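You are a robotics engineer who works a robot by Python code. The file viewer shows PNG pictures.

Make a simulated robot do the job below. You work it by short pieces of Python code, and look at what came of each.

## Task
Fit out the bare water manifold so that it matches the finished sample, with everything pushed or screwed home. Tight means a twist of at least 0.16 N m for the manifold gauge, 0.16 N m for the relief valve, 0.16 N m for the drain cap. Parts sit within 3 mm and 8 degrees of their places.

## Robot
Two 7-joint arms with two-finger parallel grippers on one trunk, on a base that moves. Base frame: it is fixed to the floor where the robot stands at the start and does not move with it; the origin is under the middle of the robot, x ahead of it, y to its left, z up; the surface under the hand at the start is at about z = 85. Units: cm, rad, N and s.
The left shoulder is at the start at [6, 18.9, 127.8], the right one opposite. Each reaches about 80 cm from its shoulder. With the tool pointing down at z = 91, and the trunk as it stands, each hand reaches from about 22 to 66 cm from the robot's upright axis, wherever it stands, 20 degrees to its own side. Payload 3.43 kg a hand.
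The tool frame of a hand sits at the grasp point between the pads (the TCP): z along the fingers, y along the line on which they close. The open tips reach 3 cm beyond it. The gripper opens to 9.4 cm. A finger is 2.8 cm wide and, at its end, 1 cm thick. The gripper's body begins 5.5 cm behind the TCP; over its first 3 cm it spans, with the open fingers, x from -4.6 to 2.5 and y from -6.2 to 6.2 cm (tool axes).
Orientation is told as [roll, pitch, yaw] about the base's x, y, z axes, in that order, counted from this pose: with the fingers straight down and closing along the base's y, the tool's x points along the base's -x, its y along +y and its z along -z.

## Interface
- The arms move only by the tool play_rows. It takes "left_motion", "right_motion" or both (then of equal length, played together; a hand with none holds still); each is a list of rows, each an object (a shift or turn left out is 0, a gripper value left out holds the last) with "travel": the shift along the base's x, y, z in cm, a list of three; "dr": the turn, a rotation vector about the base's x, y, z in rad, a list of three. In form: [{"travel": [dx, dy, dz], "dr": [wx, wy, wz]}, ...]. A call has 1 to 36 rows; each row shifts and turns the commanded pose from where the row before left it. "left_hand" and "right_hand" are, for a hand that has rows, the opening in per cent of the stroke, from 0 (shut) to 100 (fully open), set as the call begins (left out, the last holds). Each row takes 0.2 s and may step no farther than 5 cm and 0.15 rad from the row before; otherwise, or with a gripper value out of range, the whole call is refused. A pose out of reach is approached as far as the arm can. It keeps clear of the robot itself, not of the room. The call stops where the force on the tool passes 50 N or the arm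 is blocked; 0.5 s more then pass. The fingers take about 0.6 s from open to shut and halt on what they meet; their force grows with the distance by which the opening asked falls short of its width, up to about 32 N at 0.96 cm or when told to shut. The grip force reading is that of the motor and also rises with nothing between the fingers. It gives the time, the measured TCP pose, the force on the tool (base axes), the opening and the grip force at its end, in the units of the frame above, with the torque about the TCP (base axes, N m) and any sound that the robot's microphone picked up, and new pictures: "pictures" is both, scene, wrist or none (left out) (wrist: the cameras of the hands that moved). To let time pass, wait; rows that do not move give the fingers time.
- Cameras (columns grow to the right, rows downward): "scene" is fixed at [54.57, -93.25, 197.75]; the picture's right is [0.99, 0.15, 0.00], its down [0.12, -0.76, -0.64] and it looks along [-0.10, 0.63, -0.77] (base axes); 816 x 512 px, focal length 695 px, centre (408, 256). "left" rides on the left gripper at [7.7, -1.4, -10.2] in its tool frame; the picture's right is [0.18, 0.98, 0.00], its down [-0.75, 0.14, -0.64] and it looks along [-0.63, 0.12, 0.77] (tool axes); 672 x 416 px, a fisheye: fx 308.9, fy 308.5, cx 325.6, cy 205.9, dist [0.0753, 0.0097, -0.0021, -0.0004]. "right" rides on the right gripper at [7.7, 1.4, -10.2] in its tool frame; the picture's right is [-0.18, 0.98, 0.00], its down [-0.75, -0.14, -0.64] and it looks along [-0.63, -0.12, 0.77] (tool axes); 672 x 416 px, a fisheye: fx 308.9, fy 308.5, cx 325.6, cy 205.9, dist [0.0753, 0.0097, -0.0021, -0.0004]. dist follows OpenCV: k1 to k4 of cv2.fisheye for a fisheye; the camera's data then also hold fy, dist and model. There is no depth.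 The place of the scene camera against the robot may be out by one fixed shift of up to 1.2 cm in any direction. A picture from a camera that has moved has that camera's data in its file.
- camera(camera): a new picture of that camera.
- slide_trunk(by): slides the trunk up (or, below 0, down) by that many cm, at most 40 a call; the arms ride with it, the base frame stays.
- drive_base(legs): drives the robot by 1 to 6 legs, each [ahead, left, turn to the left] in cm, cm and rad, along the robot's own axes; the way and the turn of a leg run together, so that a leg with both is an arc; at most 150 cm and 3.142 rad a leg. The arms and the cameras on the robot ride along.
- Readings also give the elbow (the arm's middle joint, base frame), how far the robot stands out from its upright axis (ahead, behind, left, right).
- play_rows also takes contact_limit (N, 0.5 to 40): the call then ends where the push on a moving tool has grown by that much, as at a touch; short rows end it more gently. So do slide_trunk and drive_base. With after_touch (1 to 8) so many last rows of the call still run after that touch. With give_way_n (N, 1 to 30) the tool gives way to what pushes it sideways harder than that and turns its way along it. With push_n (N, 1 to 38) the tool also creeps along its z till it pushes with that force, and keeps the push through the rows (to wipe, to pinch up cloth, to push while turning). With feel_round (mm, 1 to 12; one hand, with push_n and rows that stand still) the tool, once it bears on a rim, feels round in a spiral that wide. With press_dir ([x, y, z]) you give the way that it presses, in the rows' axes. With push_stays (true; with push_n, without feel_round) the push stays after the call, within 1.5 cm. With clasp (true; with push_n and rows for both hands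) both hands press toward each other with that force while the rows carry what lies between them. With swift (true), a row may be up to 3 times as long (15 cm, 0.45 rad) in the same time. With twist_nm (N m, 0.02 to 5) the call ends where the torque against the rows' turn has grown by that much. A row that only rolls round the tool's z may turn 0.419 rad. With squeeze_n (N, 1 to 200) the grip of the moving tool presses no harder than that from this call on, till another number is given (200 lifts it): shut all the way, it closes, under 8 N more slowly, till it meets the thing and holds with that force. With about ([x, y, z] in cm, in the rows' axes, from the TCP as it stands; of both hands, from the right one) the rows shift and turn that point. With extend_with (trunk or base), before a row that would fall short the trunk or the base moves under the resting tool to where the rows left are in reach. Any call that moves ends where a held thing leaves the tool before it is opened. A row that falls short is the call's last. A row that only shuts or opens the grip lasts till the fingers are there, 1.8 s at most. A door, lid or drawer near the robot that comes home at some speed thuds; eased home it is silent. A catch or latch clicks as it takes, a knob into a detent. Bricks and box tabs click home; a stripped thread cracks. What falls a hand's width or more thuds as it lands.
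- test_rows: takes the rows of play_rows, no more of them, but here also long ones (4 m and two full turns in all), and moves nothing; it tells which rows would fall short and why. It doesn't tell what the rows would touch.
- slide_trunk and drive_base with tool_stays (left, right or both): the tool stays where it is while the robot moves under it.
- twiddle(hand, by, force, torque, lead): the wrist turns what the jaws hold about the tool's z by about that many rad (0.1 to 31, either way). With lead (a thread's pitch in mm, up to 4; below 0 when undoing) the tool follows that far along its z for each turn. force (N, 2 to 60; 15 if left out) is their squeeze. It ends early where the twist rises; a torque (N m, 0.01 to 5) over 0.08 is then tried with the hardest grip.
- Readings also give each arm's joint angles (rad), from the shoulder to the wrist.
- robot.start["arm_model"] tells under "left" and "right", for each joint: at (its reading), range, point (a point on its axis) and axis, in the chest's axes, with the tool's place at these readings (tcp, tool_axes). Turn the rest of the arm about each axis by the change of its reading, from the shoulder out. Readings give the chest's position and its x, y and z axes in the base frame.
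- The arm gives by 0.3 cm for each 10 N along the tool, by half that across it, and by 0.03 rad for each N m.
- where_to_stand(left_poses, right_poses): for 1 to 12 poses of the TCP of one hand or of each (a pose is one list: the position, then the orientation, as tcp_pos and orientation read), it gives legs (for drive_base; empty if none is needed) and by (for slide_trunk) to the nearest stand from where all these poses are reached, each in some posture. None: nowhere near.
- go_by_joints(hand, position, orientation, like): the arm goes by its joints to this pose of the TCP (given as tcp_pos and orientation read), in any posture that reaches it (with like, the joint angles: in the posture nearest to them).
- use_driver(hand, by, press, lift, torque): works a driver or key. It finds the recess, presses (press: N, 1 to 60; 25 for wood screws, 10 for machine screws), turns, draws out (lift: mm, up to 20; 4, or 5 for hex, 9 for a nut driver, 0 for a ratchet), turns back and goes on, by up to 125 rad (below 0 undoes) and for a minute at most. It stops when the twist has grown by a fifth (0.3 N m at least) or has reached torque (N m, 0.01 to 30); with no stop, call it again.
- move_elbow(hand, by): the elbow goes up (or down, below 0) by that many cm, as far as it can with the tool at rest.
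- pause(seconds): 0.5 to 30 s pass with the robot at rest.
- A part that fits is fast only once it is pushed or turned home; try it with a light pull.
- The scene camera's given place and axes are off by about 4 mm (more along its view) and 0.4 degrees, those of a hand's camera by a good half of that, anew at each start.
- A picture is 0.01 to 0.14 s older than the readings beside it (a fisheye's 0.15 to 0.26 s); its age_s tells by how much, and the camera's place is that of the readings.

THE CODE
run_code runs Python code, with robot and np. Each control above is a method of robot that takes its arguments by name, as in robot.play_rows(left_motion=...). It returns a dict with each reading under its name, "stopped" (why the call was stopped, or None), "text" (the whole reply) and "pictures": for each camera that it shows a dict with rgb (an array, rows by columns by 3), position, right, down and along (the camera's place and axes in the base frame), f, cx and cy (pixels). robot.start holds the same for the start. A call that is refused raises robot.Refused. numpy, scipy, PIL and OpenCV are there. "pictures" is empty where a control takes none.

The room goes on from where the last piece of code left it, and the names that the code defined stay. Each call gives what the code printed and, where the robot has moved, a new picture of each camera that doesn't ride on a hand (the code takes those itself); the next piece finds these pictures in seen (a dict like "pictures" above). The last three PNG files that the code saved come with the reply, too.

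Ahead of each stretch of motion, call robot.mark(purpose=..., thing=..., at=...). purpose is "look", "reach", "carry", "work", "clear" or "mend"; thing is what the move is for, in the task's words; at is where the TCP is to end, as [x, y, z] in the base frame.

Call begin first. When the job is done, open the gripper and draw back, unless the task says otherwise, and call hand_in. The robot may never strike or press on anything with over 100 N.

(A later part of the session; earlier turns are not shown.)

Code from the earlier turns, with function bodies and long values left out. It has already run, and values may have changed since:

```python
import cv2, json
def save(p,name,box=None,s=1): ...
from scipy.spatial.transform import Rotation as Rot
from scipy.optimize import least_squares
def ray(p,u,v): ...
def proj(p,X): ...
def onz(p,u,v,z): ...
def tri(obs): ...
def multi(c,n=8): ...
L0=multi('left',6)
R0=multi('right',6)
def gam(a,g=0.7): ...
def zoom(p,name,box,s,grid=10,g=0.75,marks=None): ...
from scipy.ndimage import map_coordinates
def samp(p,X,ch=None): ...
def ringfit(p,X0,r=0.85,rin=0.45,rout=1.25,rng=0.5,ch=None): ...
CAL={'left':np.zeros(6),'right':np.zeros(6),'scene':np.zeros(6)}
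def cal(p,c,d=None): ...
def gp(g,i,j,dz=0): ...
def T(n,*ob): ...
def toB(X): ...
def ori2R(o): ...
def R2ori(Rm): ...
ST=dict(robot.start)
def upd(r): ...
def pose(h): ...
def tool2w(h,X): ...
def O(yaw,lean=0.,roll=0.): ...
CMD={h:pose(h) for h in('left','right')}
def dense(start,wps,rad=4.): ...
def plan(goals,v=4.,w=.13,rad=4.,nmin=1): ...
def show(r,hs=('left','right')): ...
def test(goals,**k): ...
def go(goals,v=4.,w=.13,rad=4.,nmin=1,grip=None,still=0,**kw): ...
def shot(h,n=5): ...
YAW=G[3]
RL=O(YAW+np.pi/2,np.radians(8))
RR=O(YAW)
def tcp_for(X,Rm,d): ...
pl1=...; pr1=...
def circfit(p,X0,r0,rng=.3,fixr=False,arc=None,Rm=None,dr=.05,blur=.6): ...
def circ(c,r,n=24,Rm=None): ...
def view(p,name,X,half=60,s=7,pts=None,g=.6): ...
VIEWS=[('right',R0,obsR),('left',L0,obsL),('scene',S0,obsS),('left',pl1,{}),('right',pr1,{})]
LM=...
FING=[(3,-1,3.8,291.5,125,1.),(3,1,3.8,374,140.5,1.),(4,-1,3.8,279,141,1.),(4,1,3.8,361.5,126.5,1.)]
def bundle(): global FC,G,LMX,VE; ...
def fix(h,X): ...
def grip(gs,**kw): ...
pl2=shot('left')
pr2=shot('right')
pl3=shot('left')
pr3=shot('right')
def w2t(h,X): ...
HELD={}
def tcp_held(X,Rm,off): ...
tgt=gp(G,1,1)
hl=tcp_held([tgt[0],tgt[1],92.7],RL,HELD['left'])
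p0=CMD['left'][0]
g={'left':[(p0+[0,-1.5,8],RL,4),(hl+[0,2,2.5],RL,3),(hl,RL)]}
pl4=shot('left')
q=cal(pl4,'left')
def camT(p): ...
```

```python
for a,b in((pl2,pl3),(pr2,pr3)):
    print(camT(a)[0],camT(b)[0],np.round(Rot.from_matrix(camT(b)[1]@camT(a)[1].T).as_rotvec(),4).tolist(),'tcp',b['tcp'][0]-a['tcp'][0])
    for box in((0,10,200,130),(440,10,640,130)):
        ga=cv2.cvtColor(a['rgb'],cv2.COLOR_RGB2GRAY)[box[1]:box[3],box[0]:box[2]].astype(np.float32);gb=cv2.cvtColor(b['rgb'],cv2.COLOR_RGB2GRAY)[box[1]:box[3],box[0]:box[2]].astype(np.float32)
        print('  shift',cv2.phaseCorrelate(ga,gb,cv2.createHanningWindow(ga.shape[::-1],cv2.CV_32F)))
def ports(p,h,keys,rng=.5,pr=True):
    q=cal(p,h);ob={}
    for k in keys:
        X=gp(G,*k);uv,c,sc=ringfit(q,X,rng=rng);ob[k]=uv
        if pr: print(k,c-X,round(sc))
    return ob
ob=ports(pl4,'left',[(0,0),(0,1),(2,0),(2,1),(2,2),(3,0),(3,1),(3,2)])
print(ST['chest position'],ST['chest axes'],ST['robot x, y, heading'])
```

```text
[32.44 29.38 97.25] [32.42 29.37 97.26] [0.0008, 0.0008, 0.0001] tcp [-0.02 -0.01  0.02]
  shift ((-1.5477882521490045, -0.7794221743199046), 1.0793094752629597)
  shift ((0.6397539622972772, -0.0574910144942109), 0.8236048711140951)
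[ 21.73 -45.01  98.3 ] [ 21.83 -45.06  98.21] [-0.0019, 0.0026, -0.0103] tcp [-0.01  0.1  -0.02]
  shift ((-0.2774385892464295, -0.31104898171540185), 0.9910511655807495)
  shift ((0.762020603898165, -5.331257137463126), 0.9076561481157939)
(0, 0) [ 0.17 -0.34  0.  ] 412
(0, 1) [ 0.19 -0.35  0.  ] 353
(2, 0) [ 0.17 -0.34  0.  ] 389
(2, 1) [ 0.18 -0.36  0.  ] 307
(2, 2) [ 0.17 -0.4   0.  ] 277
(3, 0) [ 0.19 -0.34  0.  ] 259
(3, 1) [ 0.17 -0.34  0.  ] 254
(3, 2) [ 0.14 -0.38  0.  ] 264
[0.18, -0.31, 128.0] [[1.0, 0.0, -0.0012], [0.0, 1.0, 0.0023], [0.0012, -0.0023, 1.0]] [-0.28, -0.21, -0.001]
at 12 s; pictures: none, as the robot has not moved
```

```python
def locate(p,ob,h=None,pr=True):
    h=h or p['cam'];q0=cal(p,h);ks=list(ob);X=np.array([gp(G,*k) for k in ks]);U=np.array([ob[k] for k in ks])
    f=lambda e: np.r_[((proj(cal(q0,h,e),X)-U)/.25).ravel(),e[:3]/.25,e[3:]/.004]
    o=least_squares(f,np.zeros(6),loss='soft_l1',f_scale=2);q=cal(q0,h,o.x)
    if pr: print('locate shift',q['position']-q0['position'],'rot',np.round(camT(q0)[1]@o.x[3:],4).tolist(),'res max',np.abs(proj(q,X)-U).max().round(2),'n',len(ks))
    return q
def w2c(q,X): c,Rc=camT(q);return (np.array(X)-c)@Rc
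def c2w(q,X): c,Rc=camT(q);return c+np.array(X)@Rc.T
VIEWS.append(('left',pl4,ob))
q=locate(pl4,ob)
hc=w2c(cal(pl3,'left'),[31.82,38.76,86.25]);Xh=c2w(q,hc);print(Xh)
c,r,uv=circfit(q,Xh,1.24,rng=.1);print('cap',c,r,uv)
# stud (1,0) top: find its height
for z in(88.3,88.6,88.9):
    cs,rs,_=circfit(q,[*gp(G,1,0)[:2],z],.55,rng=.1);print(z,cs-gp(G,1,0),rs)
pts=np.vstack([circ([*gp(G,*k)[:2],88.6],.66,16) for k in((1,0),(1,1),(3,3))]+[circ([*gp(G,*k)[:2],87.9],1.1,16) for k in((1,0),(1,1),(3,3))]+[circ(c,r)])
view(q,'a.png',gp(G,1,.5),(80,100),6,pts);view(q,'b.png',gp(G,3,3),(40,40),12,pts)
```

```text
locate shift [-0.17  0.25 -0.04] rot [0.0058, 0.0003, 0.0003] res max 0.17 n 8
[ 31.91 -15.88  92.59]
cap [ 31.91 -15.87  92.59] 1.2271937799480557 [328.31 166.04]
88.3 [-0.03  0.3  -0.71] 0.5530825895651592
88.6 [-0.    0.2  -0.41] 0.5423942673861895
88.9 [ 0.02  0.11 -0.11] 0.5310411003903043
at 12 s; pictures: a.png, b.png
```

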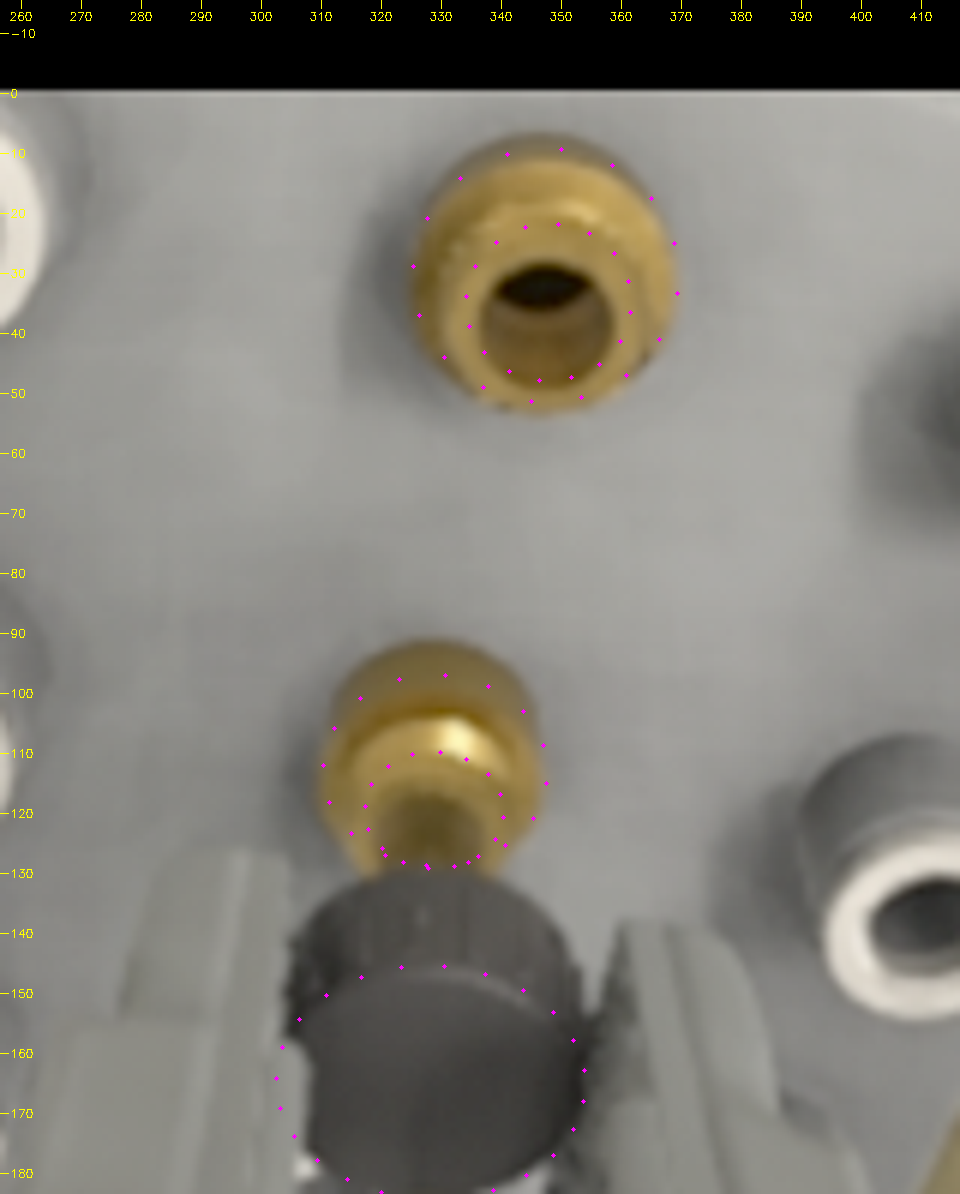

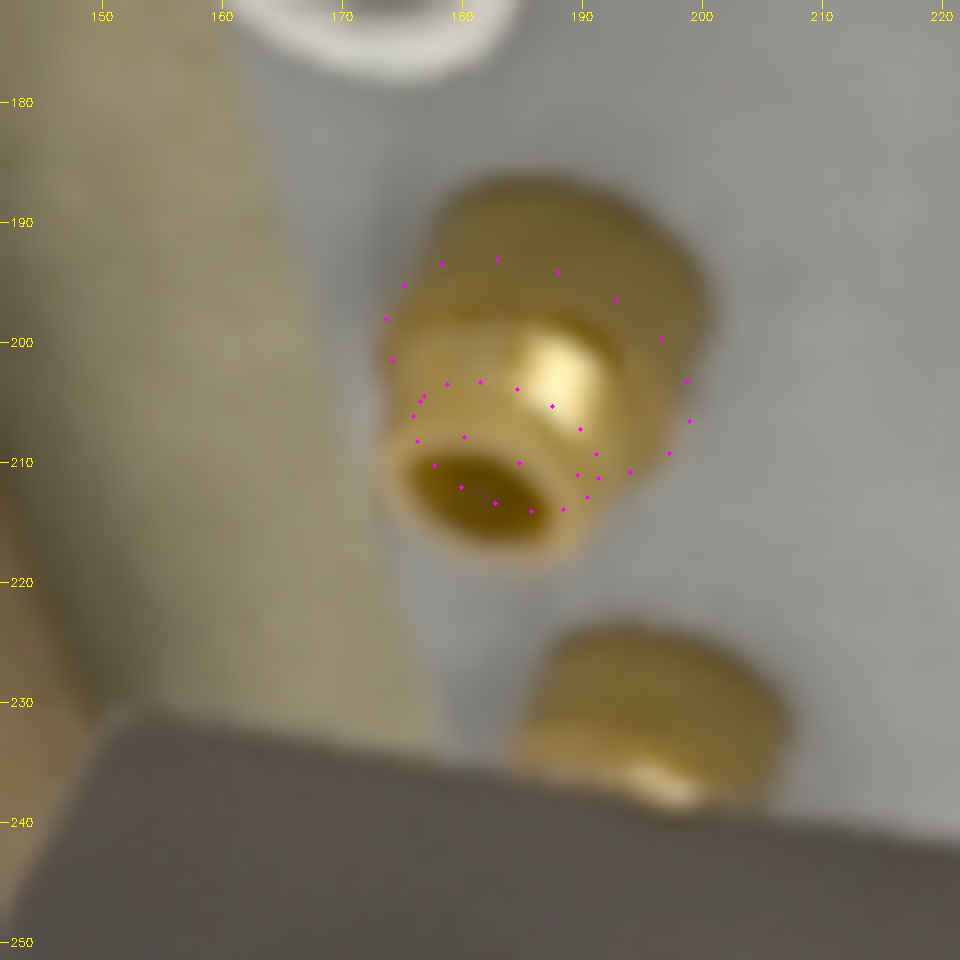

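```python
d=gp(G,1,1)-c;d[2]=0;p0=CMD['left'][0].copy();z0=pose('left')[0][2]
r=go({'left':[(p0+d+[0,0,-1.2],None,.5),(p0+d+[0,0,-3.1],None)]},v=.35,contact_limit=3,still=2)
pl5=shot('left');ob=ports(pl5,'left',[(0,0),(0,1),(2,0),(2,1),(2,2),(3,0),(3,1),(3,2)],pr=False);q=locate(pl5,ob)
Xh=c2w(q,hc);print(Xh,Xh-gp(G,1,1))
view(q,'a.png',gp(G,1,1),(80,70),7,circ(Xh,1.24))
```

```text
t 14.1 stopped: stopped in row 9 (left hand): the force on the tool changed by as much as was asked; the commanded pose now lies on the row's line, as far along as the tool got
  left [ 31.84 -16.28  92.45] [0.002, -0.146, 1.463] F [0.2, 0.1, 0.8] M [0.01, -0.03, 0.02] w 2.46 gf 31.8 err [0. 0. 0.] j [-0.98  0.82  0.98  0.68 -0.13  0.78  2.54]
  TEXT: left joints allow a turn about the tool's z of: [5.585, -0.349] | stopped in row 9 (left hand): the force on the tool changed by as much as was asked; the commanded pose now lies on the row's line, as far along as the tool got
locate shift [-0.02  0.22 -0.11] rot [0.0017, 0.0006, -0.0023] res max 0.48 n 8
[ 31.9  -15.95  90.23] [-0.06 -0.03  1.21]
at 14 s; pictures: scene, a.png
```

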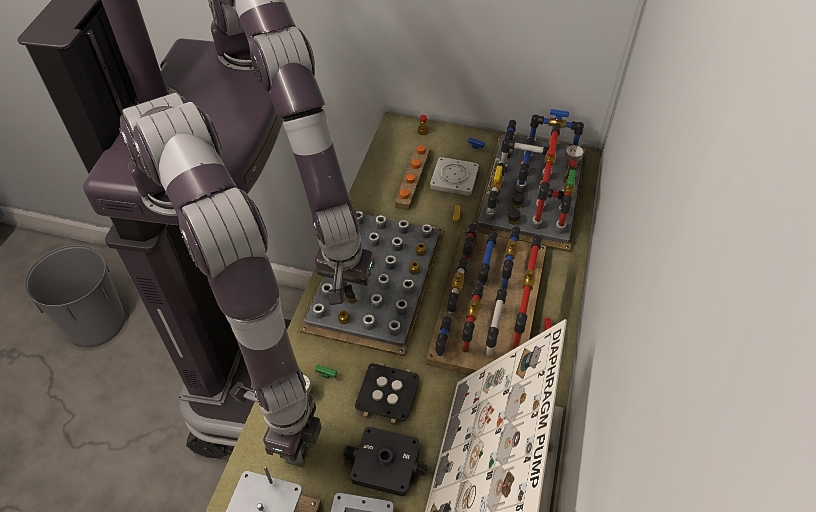

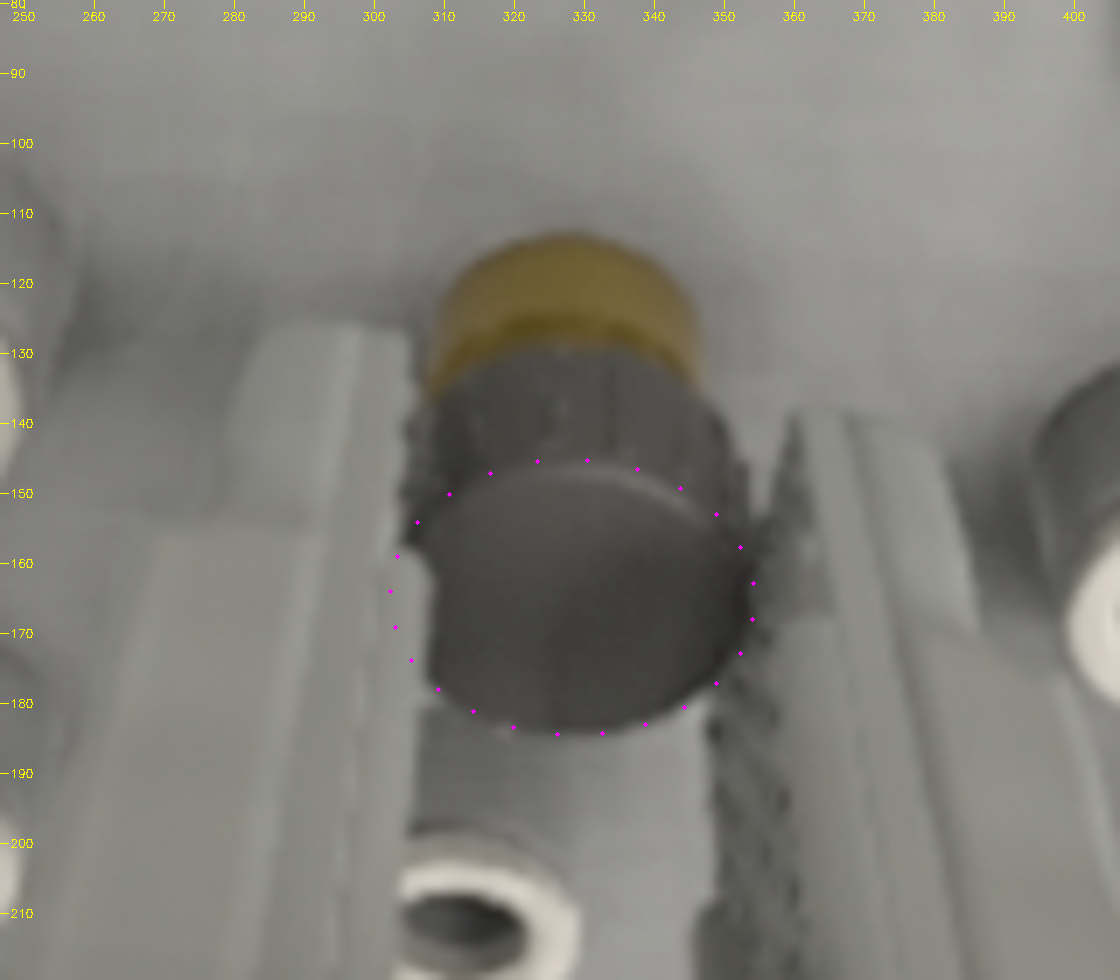

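```python
robot.mark(purpose='work',thing='drain cap',at=pose('left')[0].tolist())
def feel(h,push=8,mm=3,n=3,**kw):
    r=upd(robot.play_rows(**{h+'_motion':[{'travel':[0,0,0]}]*n},push_n=push,feel_round=mm,press_dir=[0,0,-1],**kw));CMD[h]=pose(h);show(r,[h]);return r
feel('left',8,3)
K=[(0,0),(0,1),(2,0),(2,1),(2,2),(3,0),(3,1),(3,2)]
pl6=shot('left');ob=ports(pl6,'left',K,pr=False);q=locate(pl6,ob)
Xh=c2w(q,hc);print(Xh,Xh-gp(G,1,1))
view(q,'a.png',gp(G,1,1),(80,70),7,circ(Xh,1.24))
```

```text
t 20.2 stopped: stopped in row 3 (left hand): it sank and bears again, or is held from two sides; the commanded pose is now the measured one
  left [ 32.02 -16.25  92.22] [0.005, -0.142, 1.461] F [-6.5, -1.5, 1.6] M [0.01, -0.01, 0.01] w 2.49 gf 32.1 err [0. 0. 0.] j [-0.97  0.83  0.97  0.68 -0.13  0.77  2.53]
  TEXT: left joints allow a turn about the tool's z of: [5.411, -0.349] | the left tool went since the first touch: [0.03, 0.06, -0.3] | stopped in row 3 (left hand): it sank and bears again, or is held from two sides; the commanded pose is now the measured one
locate shift [-0.07  0.22 -0.07] rot [0.0015, -0.0002, -0.0009] res max 0.49 n 8
[ 31.96 -15.89  89.88] [0.   0.03 0.86]
at 20 s; pictures: scene, a.png
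```

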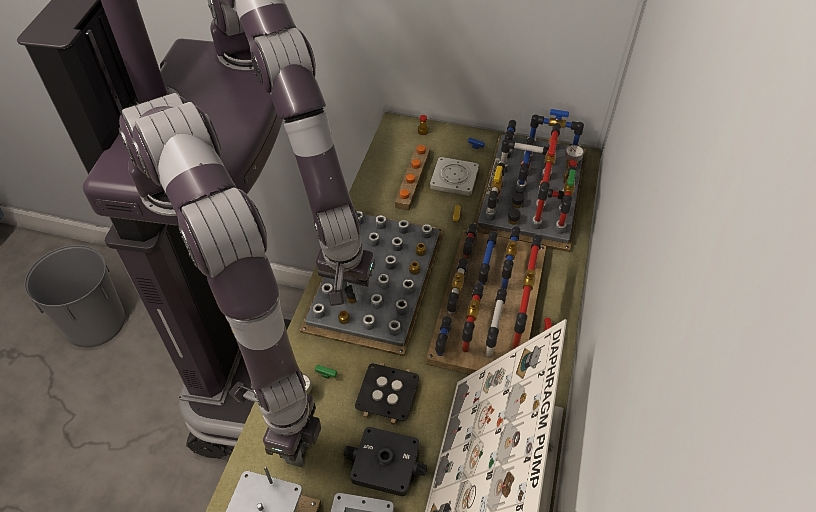

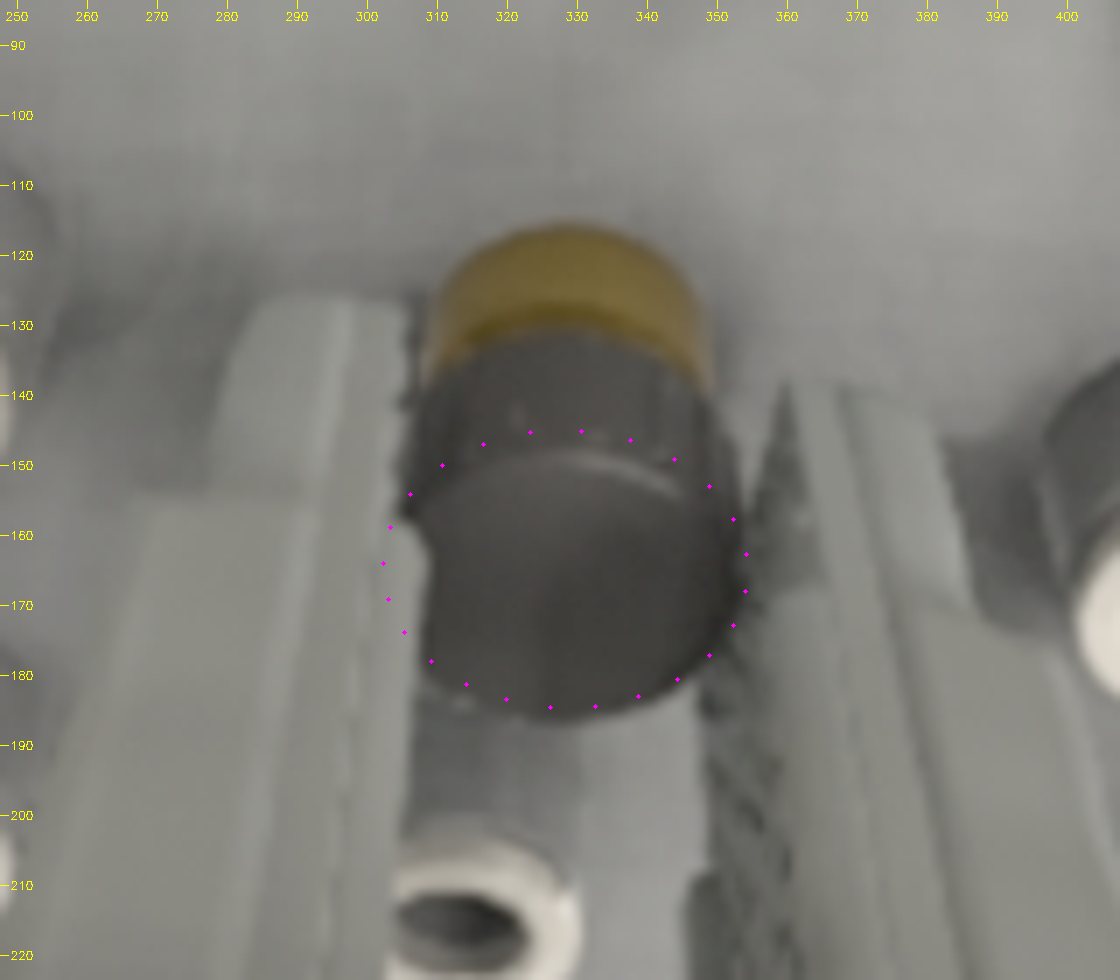

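```python
ALL={'left':[L0,pl1,pl2,pl3,pl4,pl5,pl6],'right':[R0,pr1,pr2,pr3]}
MT={}
def mounts():
    for h,ps in ALL.items():
        o=[(camT(p)[0]-p['tcp'][0])@p['tcp'][1] for p in ps];rr=Rot.from_matrix([p['tcp'][1].T@camT(p)[1] for p in ps]).mean().as_matrix()
        MT[h]=(np.mean(o,0),rr);print(h,MT[h][0],np.std(o,0))
mounts()
def tool_of(q,h,d=None):
    # tool pose from a calibrated camera pose
    d=CAL[h] if d is None else d
    c,Rc=camT(q);Rg=Rc@Rot.from_rotvec(d[3:]).as_matrix().T;cg=c-Rg@d[:3];Rt=Rg@MT[h][1].T
    return cg-Rt@MT[h][0],Rt
VIEWS.append(('left',pl6,ob))
FING+= [(5,-1,3.8,291,125,1.),(5,1,3.8,374,140.5,1.),(6,-1,3.8,279,141,1.),(6,1,3.8,361.5,126.5,1.)]
def bundle():
    global G,LMX,VE,FC
    n=len(VIEWS);names=list(LM)
    def res(x):
        g=x[:4];D={'left':x[4:10],'right':x[10:16],'scene':x[16:22]};r=[];Q=[]
        for vi,(c,p,ob) in enumerate(VIEWS):
            e=x[24+6*vi:30+6*vi]
            q=cal(p,c,D[c]+(e if c!='scene' else 0));Q.append(q)
            ks=list(ob)
            if ks: X=np.array([gp(g,*k) for k in ks]);r+=list(((proj(q,X)-np.array([ob[k] for k in ks]))/0.25).ravel())
            r+=list(e[:3]/.1)+list(e[3:]/.003)
        for li,nm in enumerate(names):
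            X=x[24+6*n+3*li:27+6*n+3*li]
            for vi,u,v,s in LM[nm]: r+=list((proj(Q[vi],X)-[u,v])/s)
        for vi,sd,w,u,v,s in FING:
            c,p,_=VIEWS[vi];q=cal(p,c,D[c]);t,Rt=tool_of(q,c,D[c]);X=t+Rt@[x[22],sd*w/2,x[23]];r+=list((proj(q,X)-[u,v])/s)
        r+=[(x[22]-1.38)/.05,(x[23]-2.97)/.05]
        for c in('left','right'): r+=list(D[c][:3]/.15)+list(D[c][3:]/.003)
        r+=list(D['scene'][:3]/.8)+list(D['scene'][3:]/.005)
        return np.array(r)
    x0=np.zeros(24+6*n+3*len(names));x0[:4]=G;x0[4:10]=CAL['left'];x0[10:16]=CAL['right'];x0[16:22]=CAL['scene'];x0[22:24]=1.4,3
    for li,nm in enumerate(names): x0[24+6*n+3*li:27+6*n+3*li]=tri([(cal(VIEWS[vi][1],VIEWS[vi][0]),u,v) for vi,u,v,s in LM[nm]])[0]
    o=least_squares(res,x0,x_scale='jac',loss='soft_l1',f_scale=2.);x=o.x;G=x[:4].copy()
    CAL['left'],CAL['right'],CAL['scene']=x[4:10].copy(),x[10:16].copy(),x[16:22].copy()
    VE=x[24:24+6*n].reshape(n,6);LMX={nm:x[24+6*n+3*li:27+6*n+3*li] for li,nm in enumerate(names)}
    sd=np.sqrt(np.diag(np.linalg.inv(o.jac.T@o.jac)))
    print('G',np.round(G,4).tolist(),'sd',np.round(sd[:4],4).tolist(),'rms',round(np.sqrt(np.mean(o.fun**2)),2),'max',round(np.abs(o.fun).max(),1),'fing',x[22:24])
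    for k,c in enumerate(CAL): print(c,CAL[c][:3],np.degrees(CAL[c][3:]),'sd',sd[4+6*k:7+6*k])
bundle();print(LMX);print(VE[:,:3])
q=locate(pl6,ob);t,Rt=tool_of(q,'left');print('tool true',t,R2ori(Rt),'read',pose('left')[0]);print('held in tool',(c2w(q,hc)-t)@Rt)
for p in (pl4,pl5):
    qq=locate(p,ports(p,'left',K,pr=False));print(tool_of(qq,'left')[0]-p['tcp'][0])
```

```text
left [  7.62  -1.6  -10.07] [0.11 0.08 0.09]
right [  7.76   1.59 -10.16] [0.06 0.08 0.04]
G [35.2959, -8.7366, 88.8353, -0.1006] sd [0.0566, 0.0564, 0.0944, 0.0015] rms 0.49 max 2.0 fing [1.42 2.94]
left [ 0.04 -0.08  0.  ] [-0.08  0.08 -0.14] sd [0.04 0.06 0.09]
right [-0.09 -0.1   0.23] [-0.02 -0.03 -0.1 ] sd [0.04 0.06 0.1 ]
scene [0.96 0.36 0.48] [-0.04 -0.12 -0.23] sd [0.36 0.31 0.22]
{'gauge': array([ 27.09, -36.5 ,  88.53]), 'capR': array([ 29.35, -47.47,  85.99]), 'capL': array([31.88, 38.98, 85.86]), 'relief': array([38.18, 38.04, 89.08]), 'pscrew': array([ 43.31, -25.22,  85.51]), 'rscrew': array([ 48.98, -26.29,  86.93]), 'pumpc': array([ 24.98, -56.42,  95.22])}
[[ 0.08 -0.02 -0.02]
 [-0.14 -0.01 -0.2 ]
 [ 0.    0.    0.  ]
 [-0.01 -0.04 -0.  ]
 [ 0.07  0.    0.  ]
 [-0.11 -0.11 -0.01]
 [-0.   -0.09 -0.01]
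 [ 0.04  0.07  0.02]
 [-0.06  0.01  0.01]]
locate shift [0.06 0.02 0.  ] rot [0.0, -0.0004, -0.0005] res max 0.49 n 8
tool true [ 32.05 -16.37  92.09] [ 0.   -0.14  1.46] read [ 32.02 -16.25  92.22]
held in tool [-0.12  0.04  2.43]
locate shift [-0.05  0.05  0.04] rot [0.0042, -0.0001, 0.0007] res max 0.16 n 8
[0.05 0.07 0.1 ]
locate shift [ 0.1   0.01 -0.04] rot [0.0006, 0.0005, -0.0018] res max 0.47 n 8
[ 0.14 -0.16 -0.01]
at 20 s; pictures: none, as the robot has not moved
```

```python
def go(goals,v=4.,w=.13,rad=4.,nmin=1,grip=None,still=0,pre=0,**kw):
    pl=plan(goals,v,w,rad,nmin);Z=[{'travel':[0,0,0]}];a={h+'_motion':Z*pre+pl[h][0]+Z*still for h in pl}
    for h,g in (grip or {}).items(): a[h+'_hand']=float(np.clip(g/9.4*100,0,100))
    r=upd(robot.play_rows(**a,**kw))
    for h in pl: CMD[h]=pl[h][1] if not r['stopped'] else pose(h)
    show(r,list(pl));return r
RU=O(YAW+np.pi/2)
want=np.array([*gp(G,1,1)[:2],91.6])
go({'left':[(CMD['left'][0]+(want-t)+[0.05,0,0],RU)]},v=.5,w=.06,grip={'left':3.4},pre=3)
pl7=shot('left');ALL['left'].append(pl7);ob=ports(pl7,'left',K,pr=False);q=locate(pl7,ob);VIEWS.append(('left',pl7,ob))
t,Rt=tool_of(q,'left');print('tool',t,t-want,R2ori(Rt))
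for z in(89.6,89.8,90.0):
    c,r,uv=circfit(q,[*want[:2],z],1.24,rng=.15);print(z,c-gp(G,1,1),r)
view(q,'a.png',gp(G,1,1),(80,70),7,circ(c,r))
```

```text
t 23.0 stopped: None
  left [ 32.08 -15.74  91.49] [-0.006, 0.002, 1.463] F [0.0, -0.8, 0.3] M [-0.04, 0.0, -0.01] w 3.36 gf 0.0 err [ 0.    0.08 -0.24] j [-0.93  0.73  1.08  0.75 -0.    0.58  2.39]
  TEXT: left joints allow a turn about the tool's z of: [5.411, -0.524]
locate shift [ 0.01 -0.24 -0.13] rot [0.0118, -0.0026, -0.0007] res max 1.48 n 8
tool [ 32.24 -15.97  91.61] [ 0.18 -0.03  0.01] [-0.01 -0.01  1.46]
89.6 [0.02 0.23 0.76] 1.255961034139736
89.8 [0.03 0.09 0.96] 1.2345783043266723
90.0 [ 0.05 -0.05  1.16] 1.2179449585445365
at 23 s; pictures: scene, a.png
```

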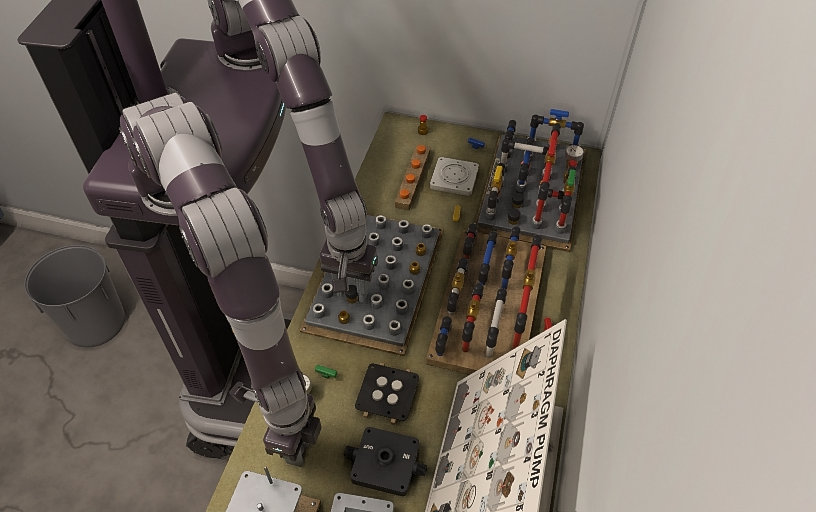

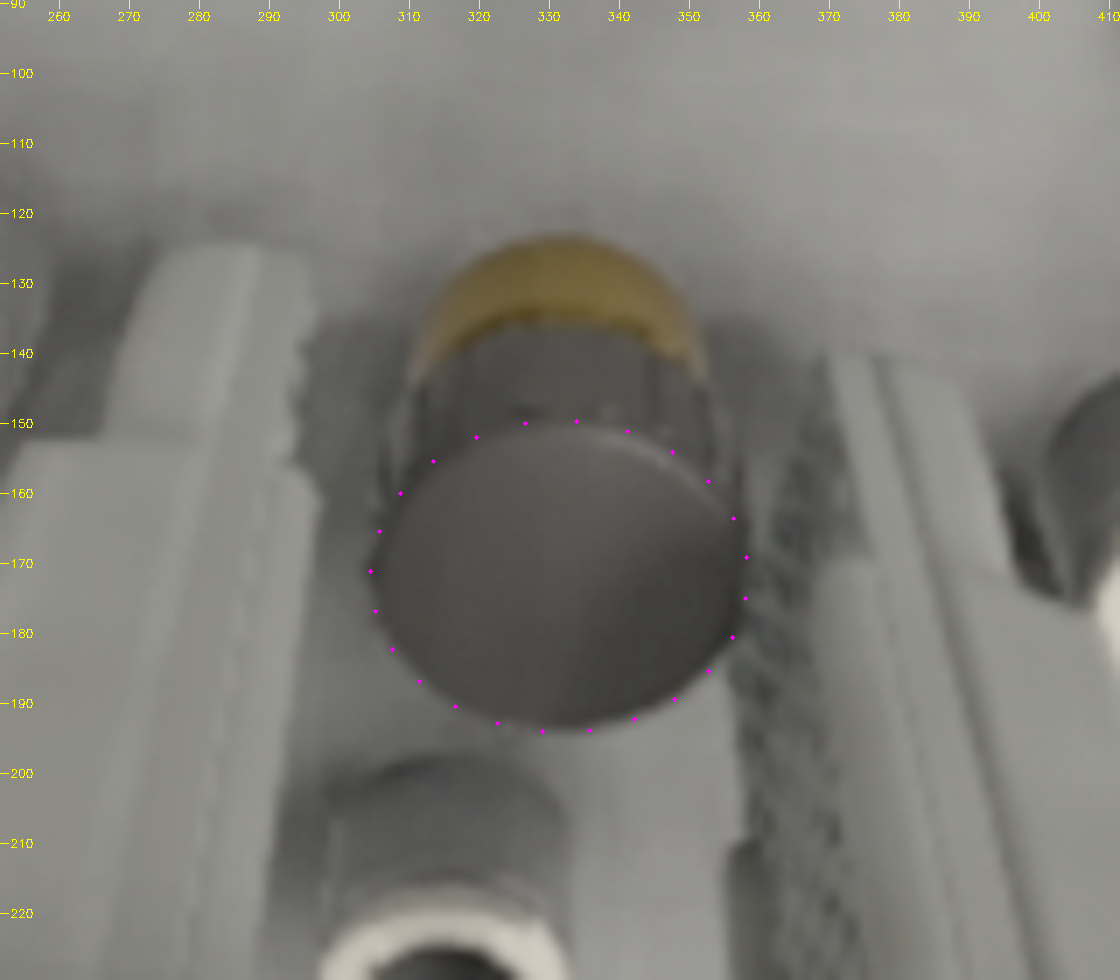

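```python
WHITE=[(i,j) for i in range(4) for j in range(6) if (i,j) not in((1,0),(1,1),(3,3),(3,4))]
USED=set()
def autoloc(p,pr=True,keys=None,minsc=150):
    h=p['cam'];q=cal(p,h);ob={};t,Rt=tool_of(q,h);w=p.get('w',ST[h+'_width'])
    # mask of fingers and palm
    m=np.zeros((416,672),np.uint8)
    for s in(-1,1):
        B=np.array([[x,s*(w/2+y),z] for x in(-1.5,1.5) for y,z in((-.15,3.05),(1.1,3.05),(1.9,1),(-.2,-5),(2.4,-5))]);cv2.fillConvexPoly(m,cv2.convexHull(proj(q,t+B@Rt.T).astype(np.int32)),1)
    poly=[(150,228),(510,272),(570,416),(70,416),(115,295)] if h=='left' else [(505,234),(140,275),(85,416),(590,416),(540,300)]
    cv2.fillConvexPoly(m,np.array(poly,np.int32),1)
    for k in (keys or [k for k in WHITE if k not in USED]):
        X=gp(G,*k);uv=proj(q,circ(X,1.3))
        if uv[:,0].min()<3 or uv[:,0].max()>668 or uv[:,1].min()<1 or uv[:,1].max()>412 or np.hypot(uv[:,0]-326,uv[:,1]-206).max()>365: continue
        if m[uv[:,1].astype(int),uv[:,0].astype(int)].any(): continue
        u,c,sc=ringfit(q,X,rng=.375)
        if sc>minsc: ob[k]=u
    while True:
        q2=locate(p,ob,pr=False);e={k:np.abs(proj(q2,gp(G,*k))-ob[k]).max() for k in ob};k=max(e,key=e.get)
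        if e[k]>.6 and len(ob)>3: del ob[k]
        else: break
    if pr: print('used',list(ob));locate(p,ob)
    p['ob']=ob
    return q2
q=autoloc(pl7);VIEWS[-1]=('left',pl7,pl7['ob']);t,Rt=tool_of(q,'left');print('tool',t,t-want,R2ori(Rt))
d=want-t;d[2]=0;d=np.clip(d,-.15,.15)
go({'left':[(CMD['left'][0]+d,None)]},grip={'left':2.75},still=1)
def twid(h,by,force=20,torque=.22,lead=1.5):
    r=upd(robot.twiddle(hand=h,by=by,force=force,torque=torque,lead=lead));CMD[h]=pose(h);show(r,[h]);return r
r=twid('left',6.28)
pl8=shot('left');ALL['left'].append(pl8);q=autoloc(pl8);t,Rt=tool_of(q,'left');print('tool',t,t-want,R2ori(Rt))
for z in(89.3,89.6,89.9):
    c,r_,uv=circfit(q,[*want[:2],z],1.24,rng=.15);print(z,c-gp(G,1,1),r_)
view(q,'a.png',gp(G,1,1),(80,70),7,circ(c,r_))
```

```text
used [(0, 0), (1, 2), (2, 0), (3, 1), (3, 2)]
locate shift [ 0.03 -0.22 -0.11] rot [0.0103, -0.0013, -0.0002] res max 0.29 n 5
tool [ 32.25 -15.98  91.62] [ 0.19 -0.03  0.02] [-0.01 -0.01  1.46]
t 23.5 stopped: None
  left [ 32.03 -15.79  91.49] [-0.002, 0.003, 1.469] F [-0.4, 0.1, 0.4] M [0.01, -0.02, 0.03] w 2.77 gf 0.1 err [ 0.1   0.01 -0.24] j [-0.93  0.73  1.08  0.75 -0.    0.58  2.4 ]
  TEXT: left joints allow a turn about the tool's z of: [5.411, -0.524]
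t 40.5 stopped: None
  left [ 31.94 -16.04  91.5 ] [-0.001, -0.003, -1.673] F [-0.7, -0.6, 0.0] M [-0.04, -0.01, -0.02] w 3.87 gf 0.1 err [0. 0. 0.] j [-0.93  0.8   0.9   0.93  0.01  0.52 -0.75]
  TEXT: fingers rolled: 6.283 | strokes: 3
used [(0, 2), (1, 2), (2, 2), (3, 1), (3, 2)]
locate shift [-0.28  0.02 -0.1 ] rot [0.0, 0.0063, -0.0028] res max 0.34 n 5
tool [ 32.09 -15.89  91.49] [ 0.03  0.06 -0.11] [-0.01 -0.   -1.68]
89.3 [ 0.03 -0.18  0.46] 1.325809757387304
89.6 [ 0.02 -0.09  0.76] 1.2445421043328424
89.9 [-0.01  0.22  1.06] 1.2597054775184786
at 41 s; pictures: scene, a.png
```

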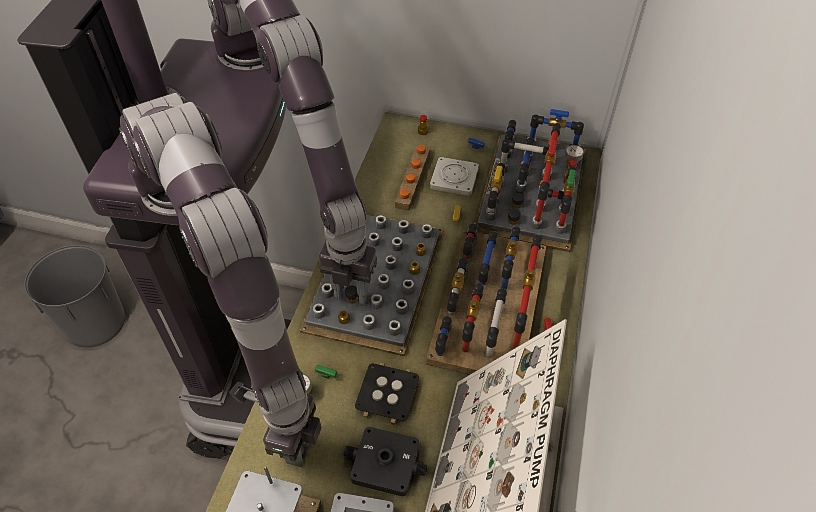

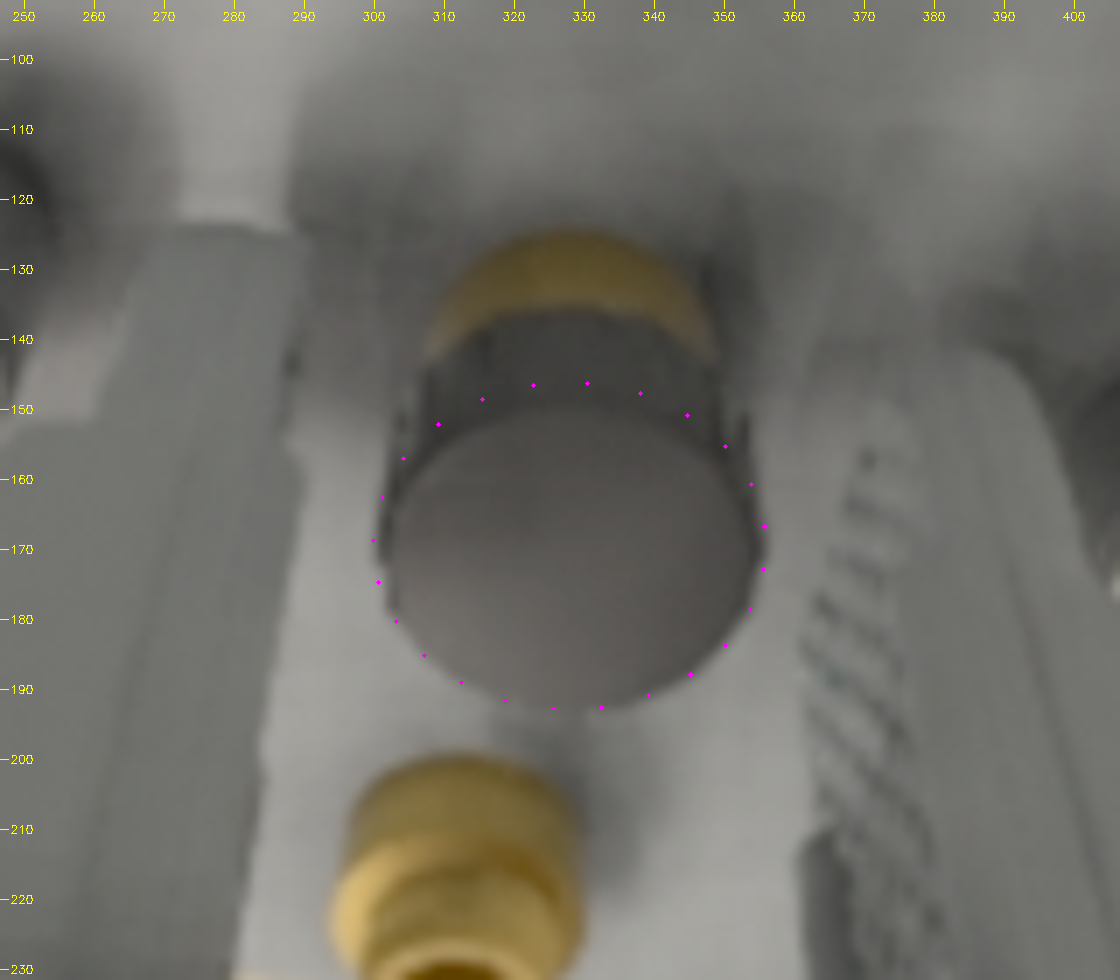

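```python
def captop(q,k,r0=1.24,zs=(89.0,90.2)):
    # height at which a circle on the stud's axis fits best
    a=cv2.GaussianBlur(gam(q['rgb'],.6).astype(float),(0,0),.6);X=gp(G,*k)
    v=X[:2]-q['position'][:2];ang=np.arctan2(v[1],v[0]);th=ang+np.linspace(-.9,.9,40);C=np.stack([np.cos(th),np.sin(th),0*th],1)
    def s(P_): uv=proj(q,P_);return np.stack([map_coordinates(a[...,i],[uv[:,1],uv[:,0]],order=1) for i in range(3)],1)
    Z=np.arange(*zs,.01);sc=[np.mean(np.linalg.norm(s([X[0],X[1],z]+C*(r0+.05))-s([X[0],X[1],z]+C*(r0-.05)),axis=1)) for z in Z]
    return Z[int(np.argmax(sc))]
print(captop(autoloc(pl7,False),(1,1)),captop(q,(1,1)))
r=twid('left',18.85,lead=1.5)
pl9=shot('left');ALL['left'].append(pl9);q=autoloc(pl9);t,Rt=tool_of(q,'left');print('tool',t,t-want,R2ori(Rt))
z=captop(q,(1,1));print(z)
view(q,'a.png',gp(G,1,1),(80,70),7,circ([*want[:2],z],1.24))
```

```text
89.88000000000045 89.68000000000035
t 94.8 stopped: the twist at the wrist rose to the torque asked for
  left [ 31.82 -16.04  91.05] [0.001, -0.002, -1.23] F [1.4, 0.8, -0.7] M [0.02, 0.02, -0.01] w 3.87 gf 0.1 err [0. 0. 0.] j [-0.93  0.91  0.65  1.14  0.    0.44 -0.3 ]
  TEXT: fingers rolled: 12.758 | strokes: 7 | stopped: the twist at the wrist rose to the torque asked for
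used [(0, 1), (1, 2), (2, 2), (2, 3), (3, 2)]
locate shift [-0.19  0.08  0.  ] rot [-0.0013, 0.0035, -0.0007] res max 0.25 n 5
tool [ 32.05 -15.86  91.09] [-0.    0.09 -0.51] [-0.   -0.   -1.23]
89.31000000000016
at 95 s; pictures: scene, a.png
```

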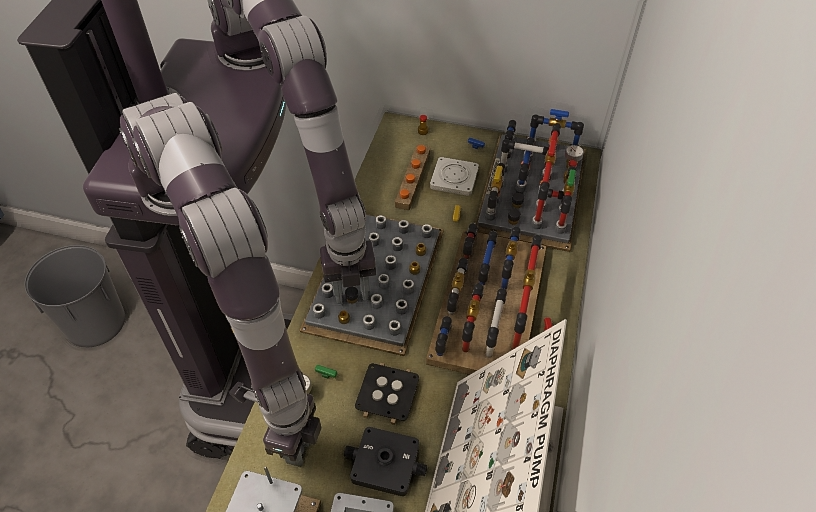

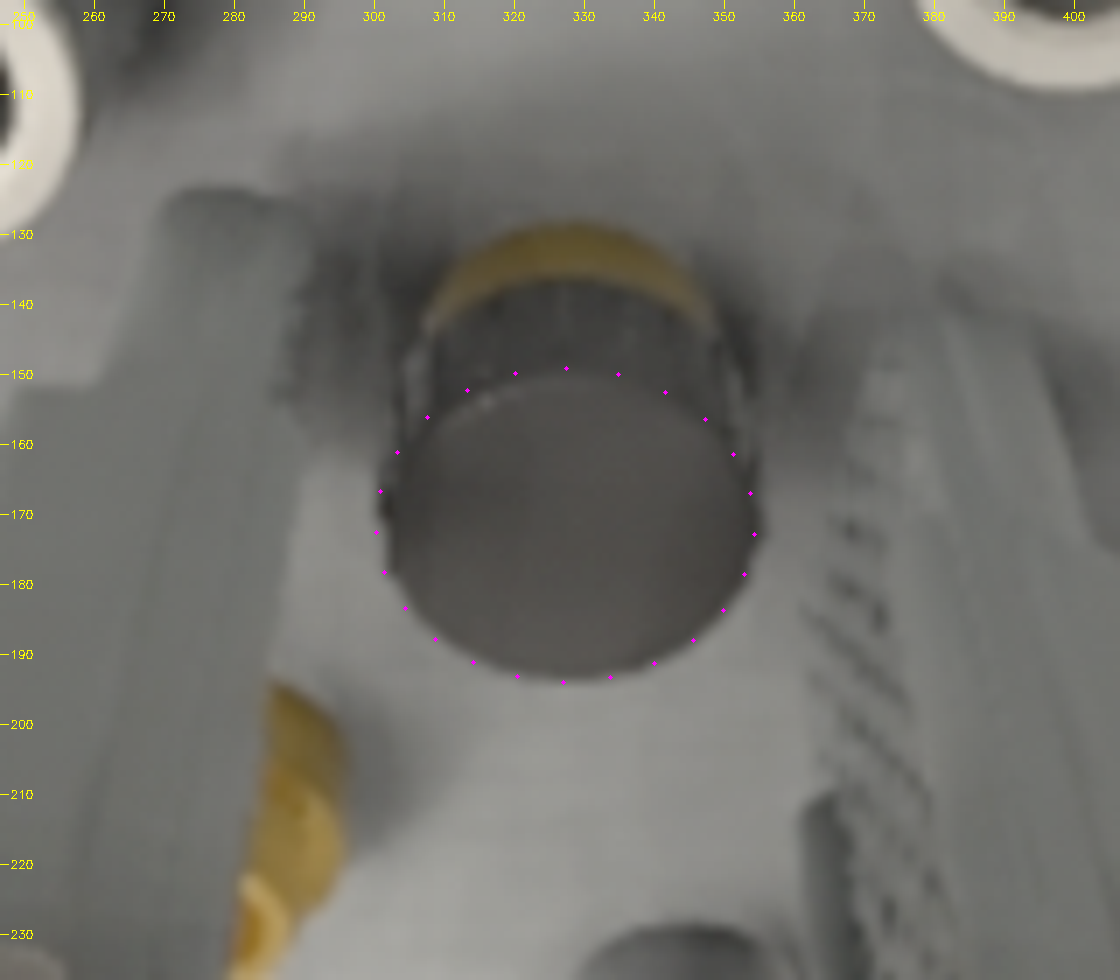

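```python
VIEWS.append(('left',pl8,pl8['ob']));VIEWS.append(('left',pl9,pl9['ob']));mounts();bundle();print(LMX)
ZB=84.72
qr=cal(pr3,'right');ang=YAW
c,r_,uv=circfit(qr,onz(qr,325,170,LMX['capR'][2]),1.24,rng=.1,fixr=True,arc=(ang-.8,ang+.8));c2,_,uv2=circfit(qr,onz(qr,325,170,LMX['capR'][2]),1.24,rng=.1,fixr=True,arc=(ang+np.pi-.8,ang+np.pi+.8))
t,Rt=tool_of(qr,'right');print((c-t)@Rt,(c2-t)@Rt,uv,uv2)
offR=(c-t)@Rt;offR[1]=0
rel=LMX['relief']
hl=tcp_for([rel[0],rel[1],ZB+.4],RL,3+4.8)
tg=gp(G,1,0);hr=tcp_held([tg[0],tg[1],92.7],RR,offR)
pL=CMD['left'][0];pR=CMD['right'][0]
g={'left':[(pL+[0,0,6],None,3),(hl+[0,-5,6],RL,4),(hl,RL)],'right':[(pR+[0,0,7.5],None,4),(hr+[0,-2,1.5],RR,2),(hr,RR)]}
test(g)
robot.mark(purpose='carry',thing='drain cap',at=(hr-[0,0,2.7]).tolist())
go(g,w=.14)
pl10=shot('left');pr4=shot('right');ALL['left'].append(pl10);ALL['right'].append(pr4)
zoom(pl10,'a.png',(0,0,672,416),2,grid=40);zoom(pr4,'b.png',(0,0,672,416),2,grid=40)
```

```text
left [  7.64  -1.51 -10.1 ] [0.11 0.22 0.09]
right [  7.76   1.59 -10.16] [0.06 0.08 0.04]
G [35.3761, -8.7476, 88.8583, -0.1011] sd [0.0421, 0.0402, 0.0899, 0.0014] rms 0.55 max 2.3 fing [1.42 2.94]
left [-0.02 -0.12 -0.02] [-0.18 -0.04 -0.17] sd [0.03 0.06 0.08]
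right [-0.09 -0.1   0.24] [-0.05 -0.04 -0.07] sd [0.04 0.06 0.09]
scene [0.98 0.32 0.41] [-0.06 -0.1  -0.22] sd [0.36 0.3  0.22]
{'gauge': array([ 27.15, -36.5 ,  88.54]), 'capR': array([ 29.4 , -47.48,  85.99]), 'capL': array([31.98, 38.97, 85.87]), 'relief': array([38.28, 38.02, 89.09]), 'pscrew': array([ 43.39, -25.24,  85.53]), 'rscrew': array([ 49.06, -26.31,  86.97]), 'pumpc': array([ 25.02, -56.42,  95.23])}
[-0.02 -0.03  2.04] [-0.06 -0.03  2.04] [324.48 169.82] [324.56 170.64]
{'left': 26, 'right': 26}
every row is in reach
t 100.8 stopped: None
  left [38.3  37.09 92.81] [0.005, -0.144, 1.461] F [-0.4, 0.1, 0.0] M [0.0, -0.01, -0.03] w 3.87 gf 0.1 err [ 0.14  0.15 -0.03] j [ 0.45  0.49  1.19  1.12 -0.44  0.3   1.44]
  right [ 31.43 -20.85  94.8 ] [0.001, 0.0, -0.108] F [-0.6, -0.5, 0.0] M [0.0, -0.03, 0.01] w 2.49 gf 32.2 err [-0.18  0.08  0.06] j [ 0.08  0.65  0.61  2.02  0.   -0.15  0.03]
  TEXT: left joints allow a turn about the tool's z of: [5.585, -1.745] | right joints allow a turn about the tool's z of: [2.967, -2.967]
at 101 s; pictures: scene, a.png, b.png
```

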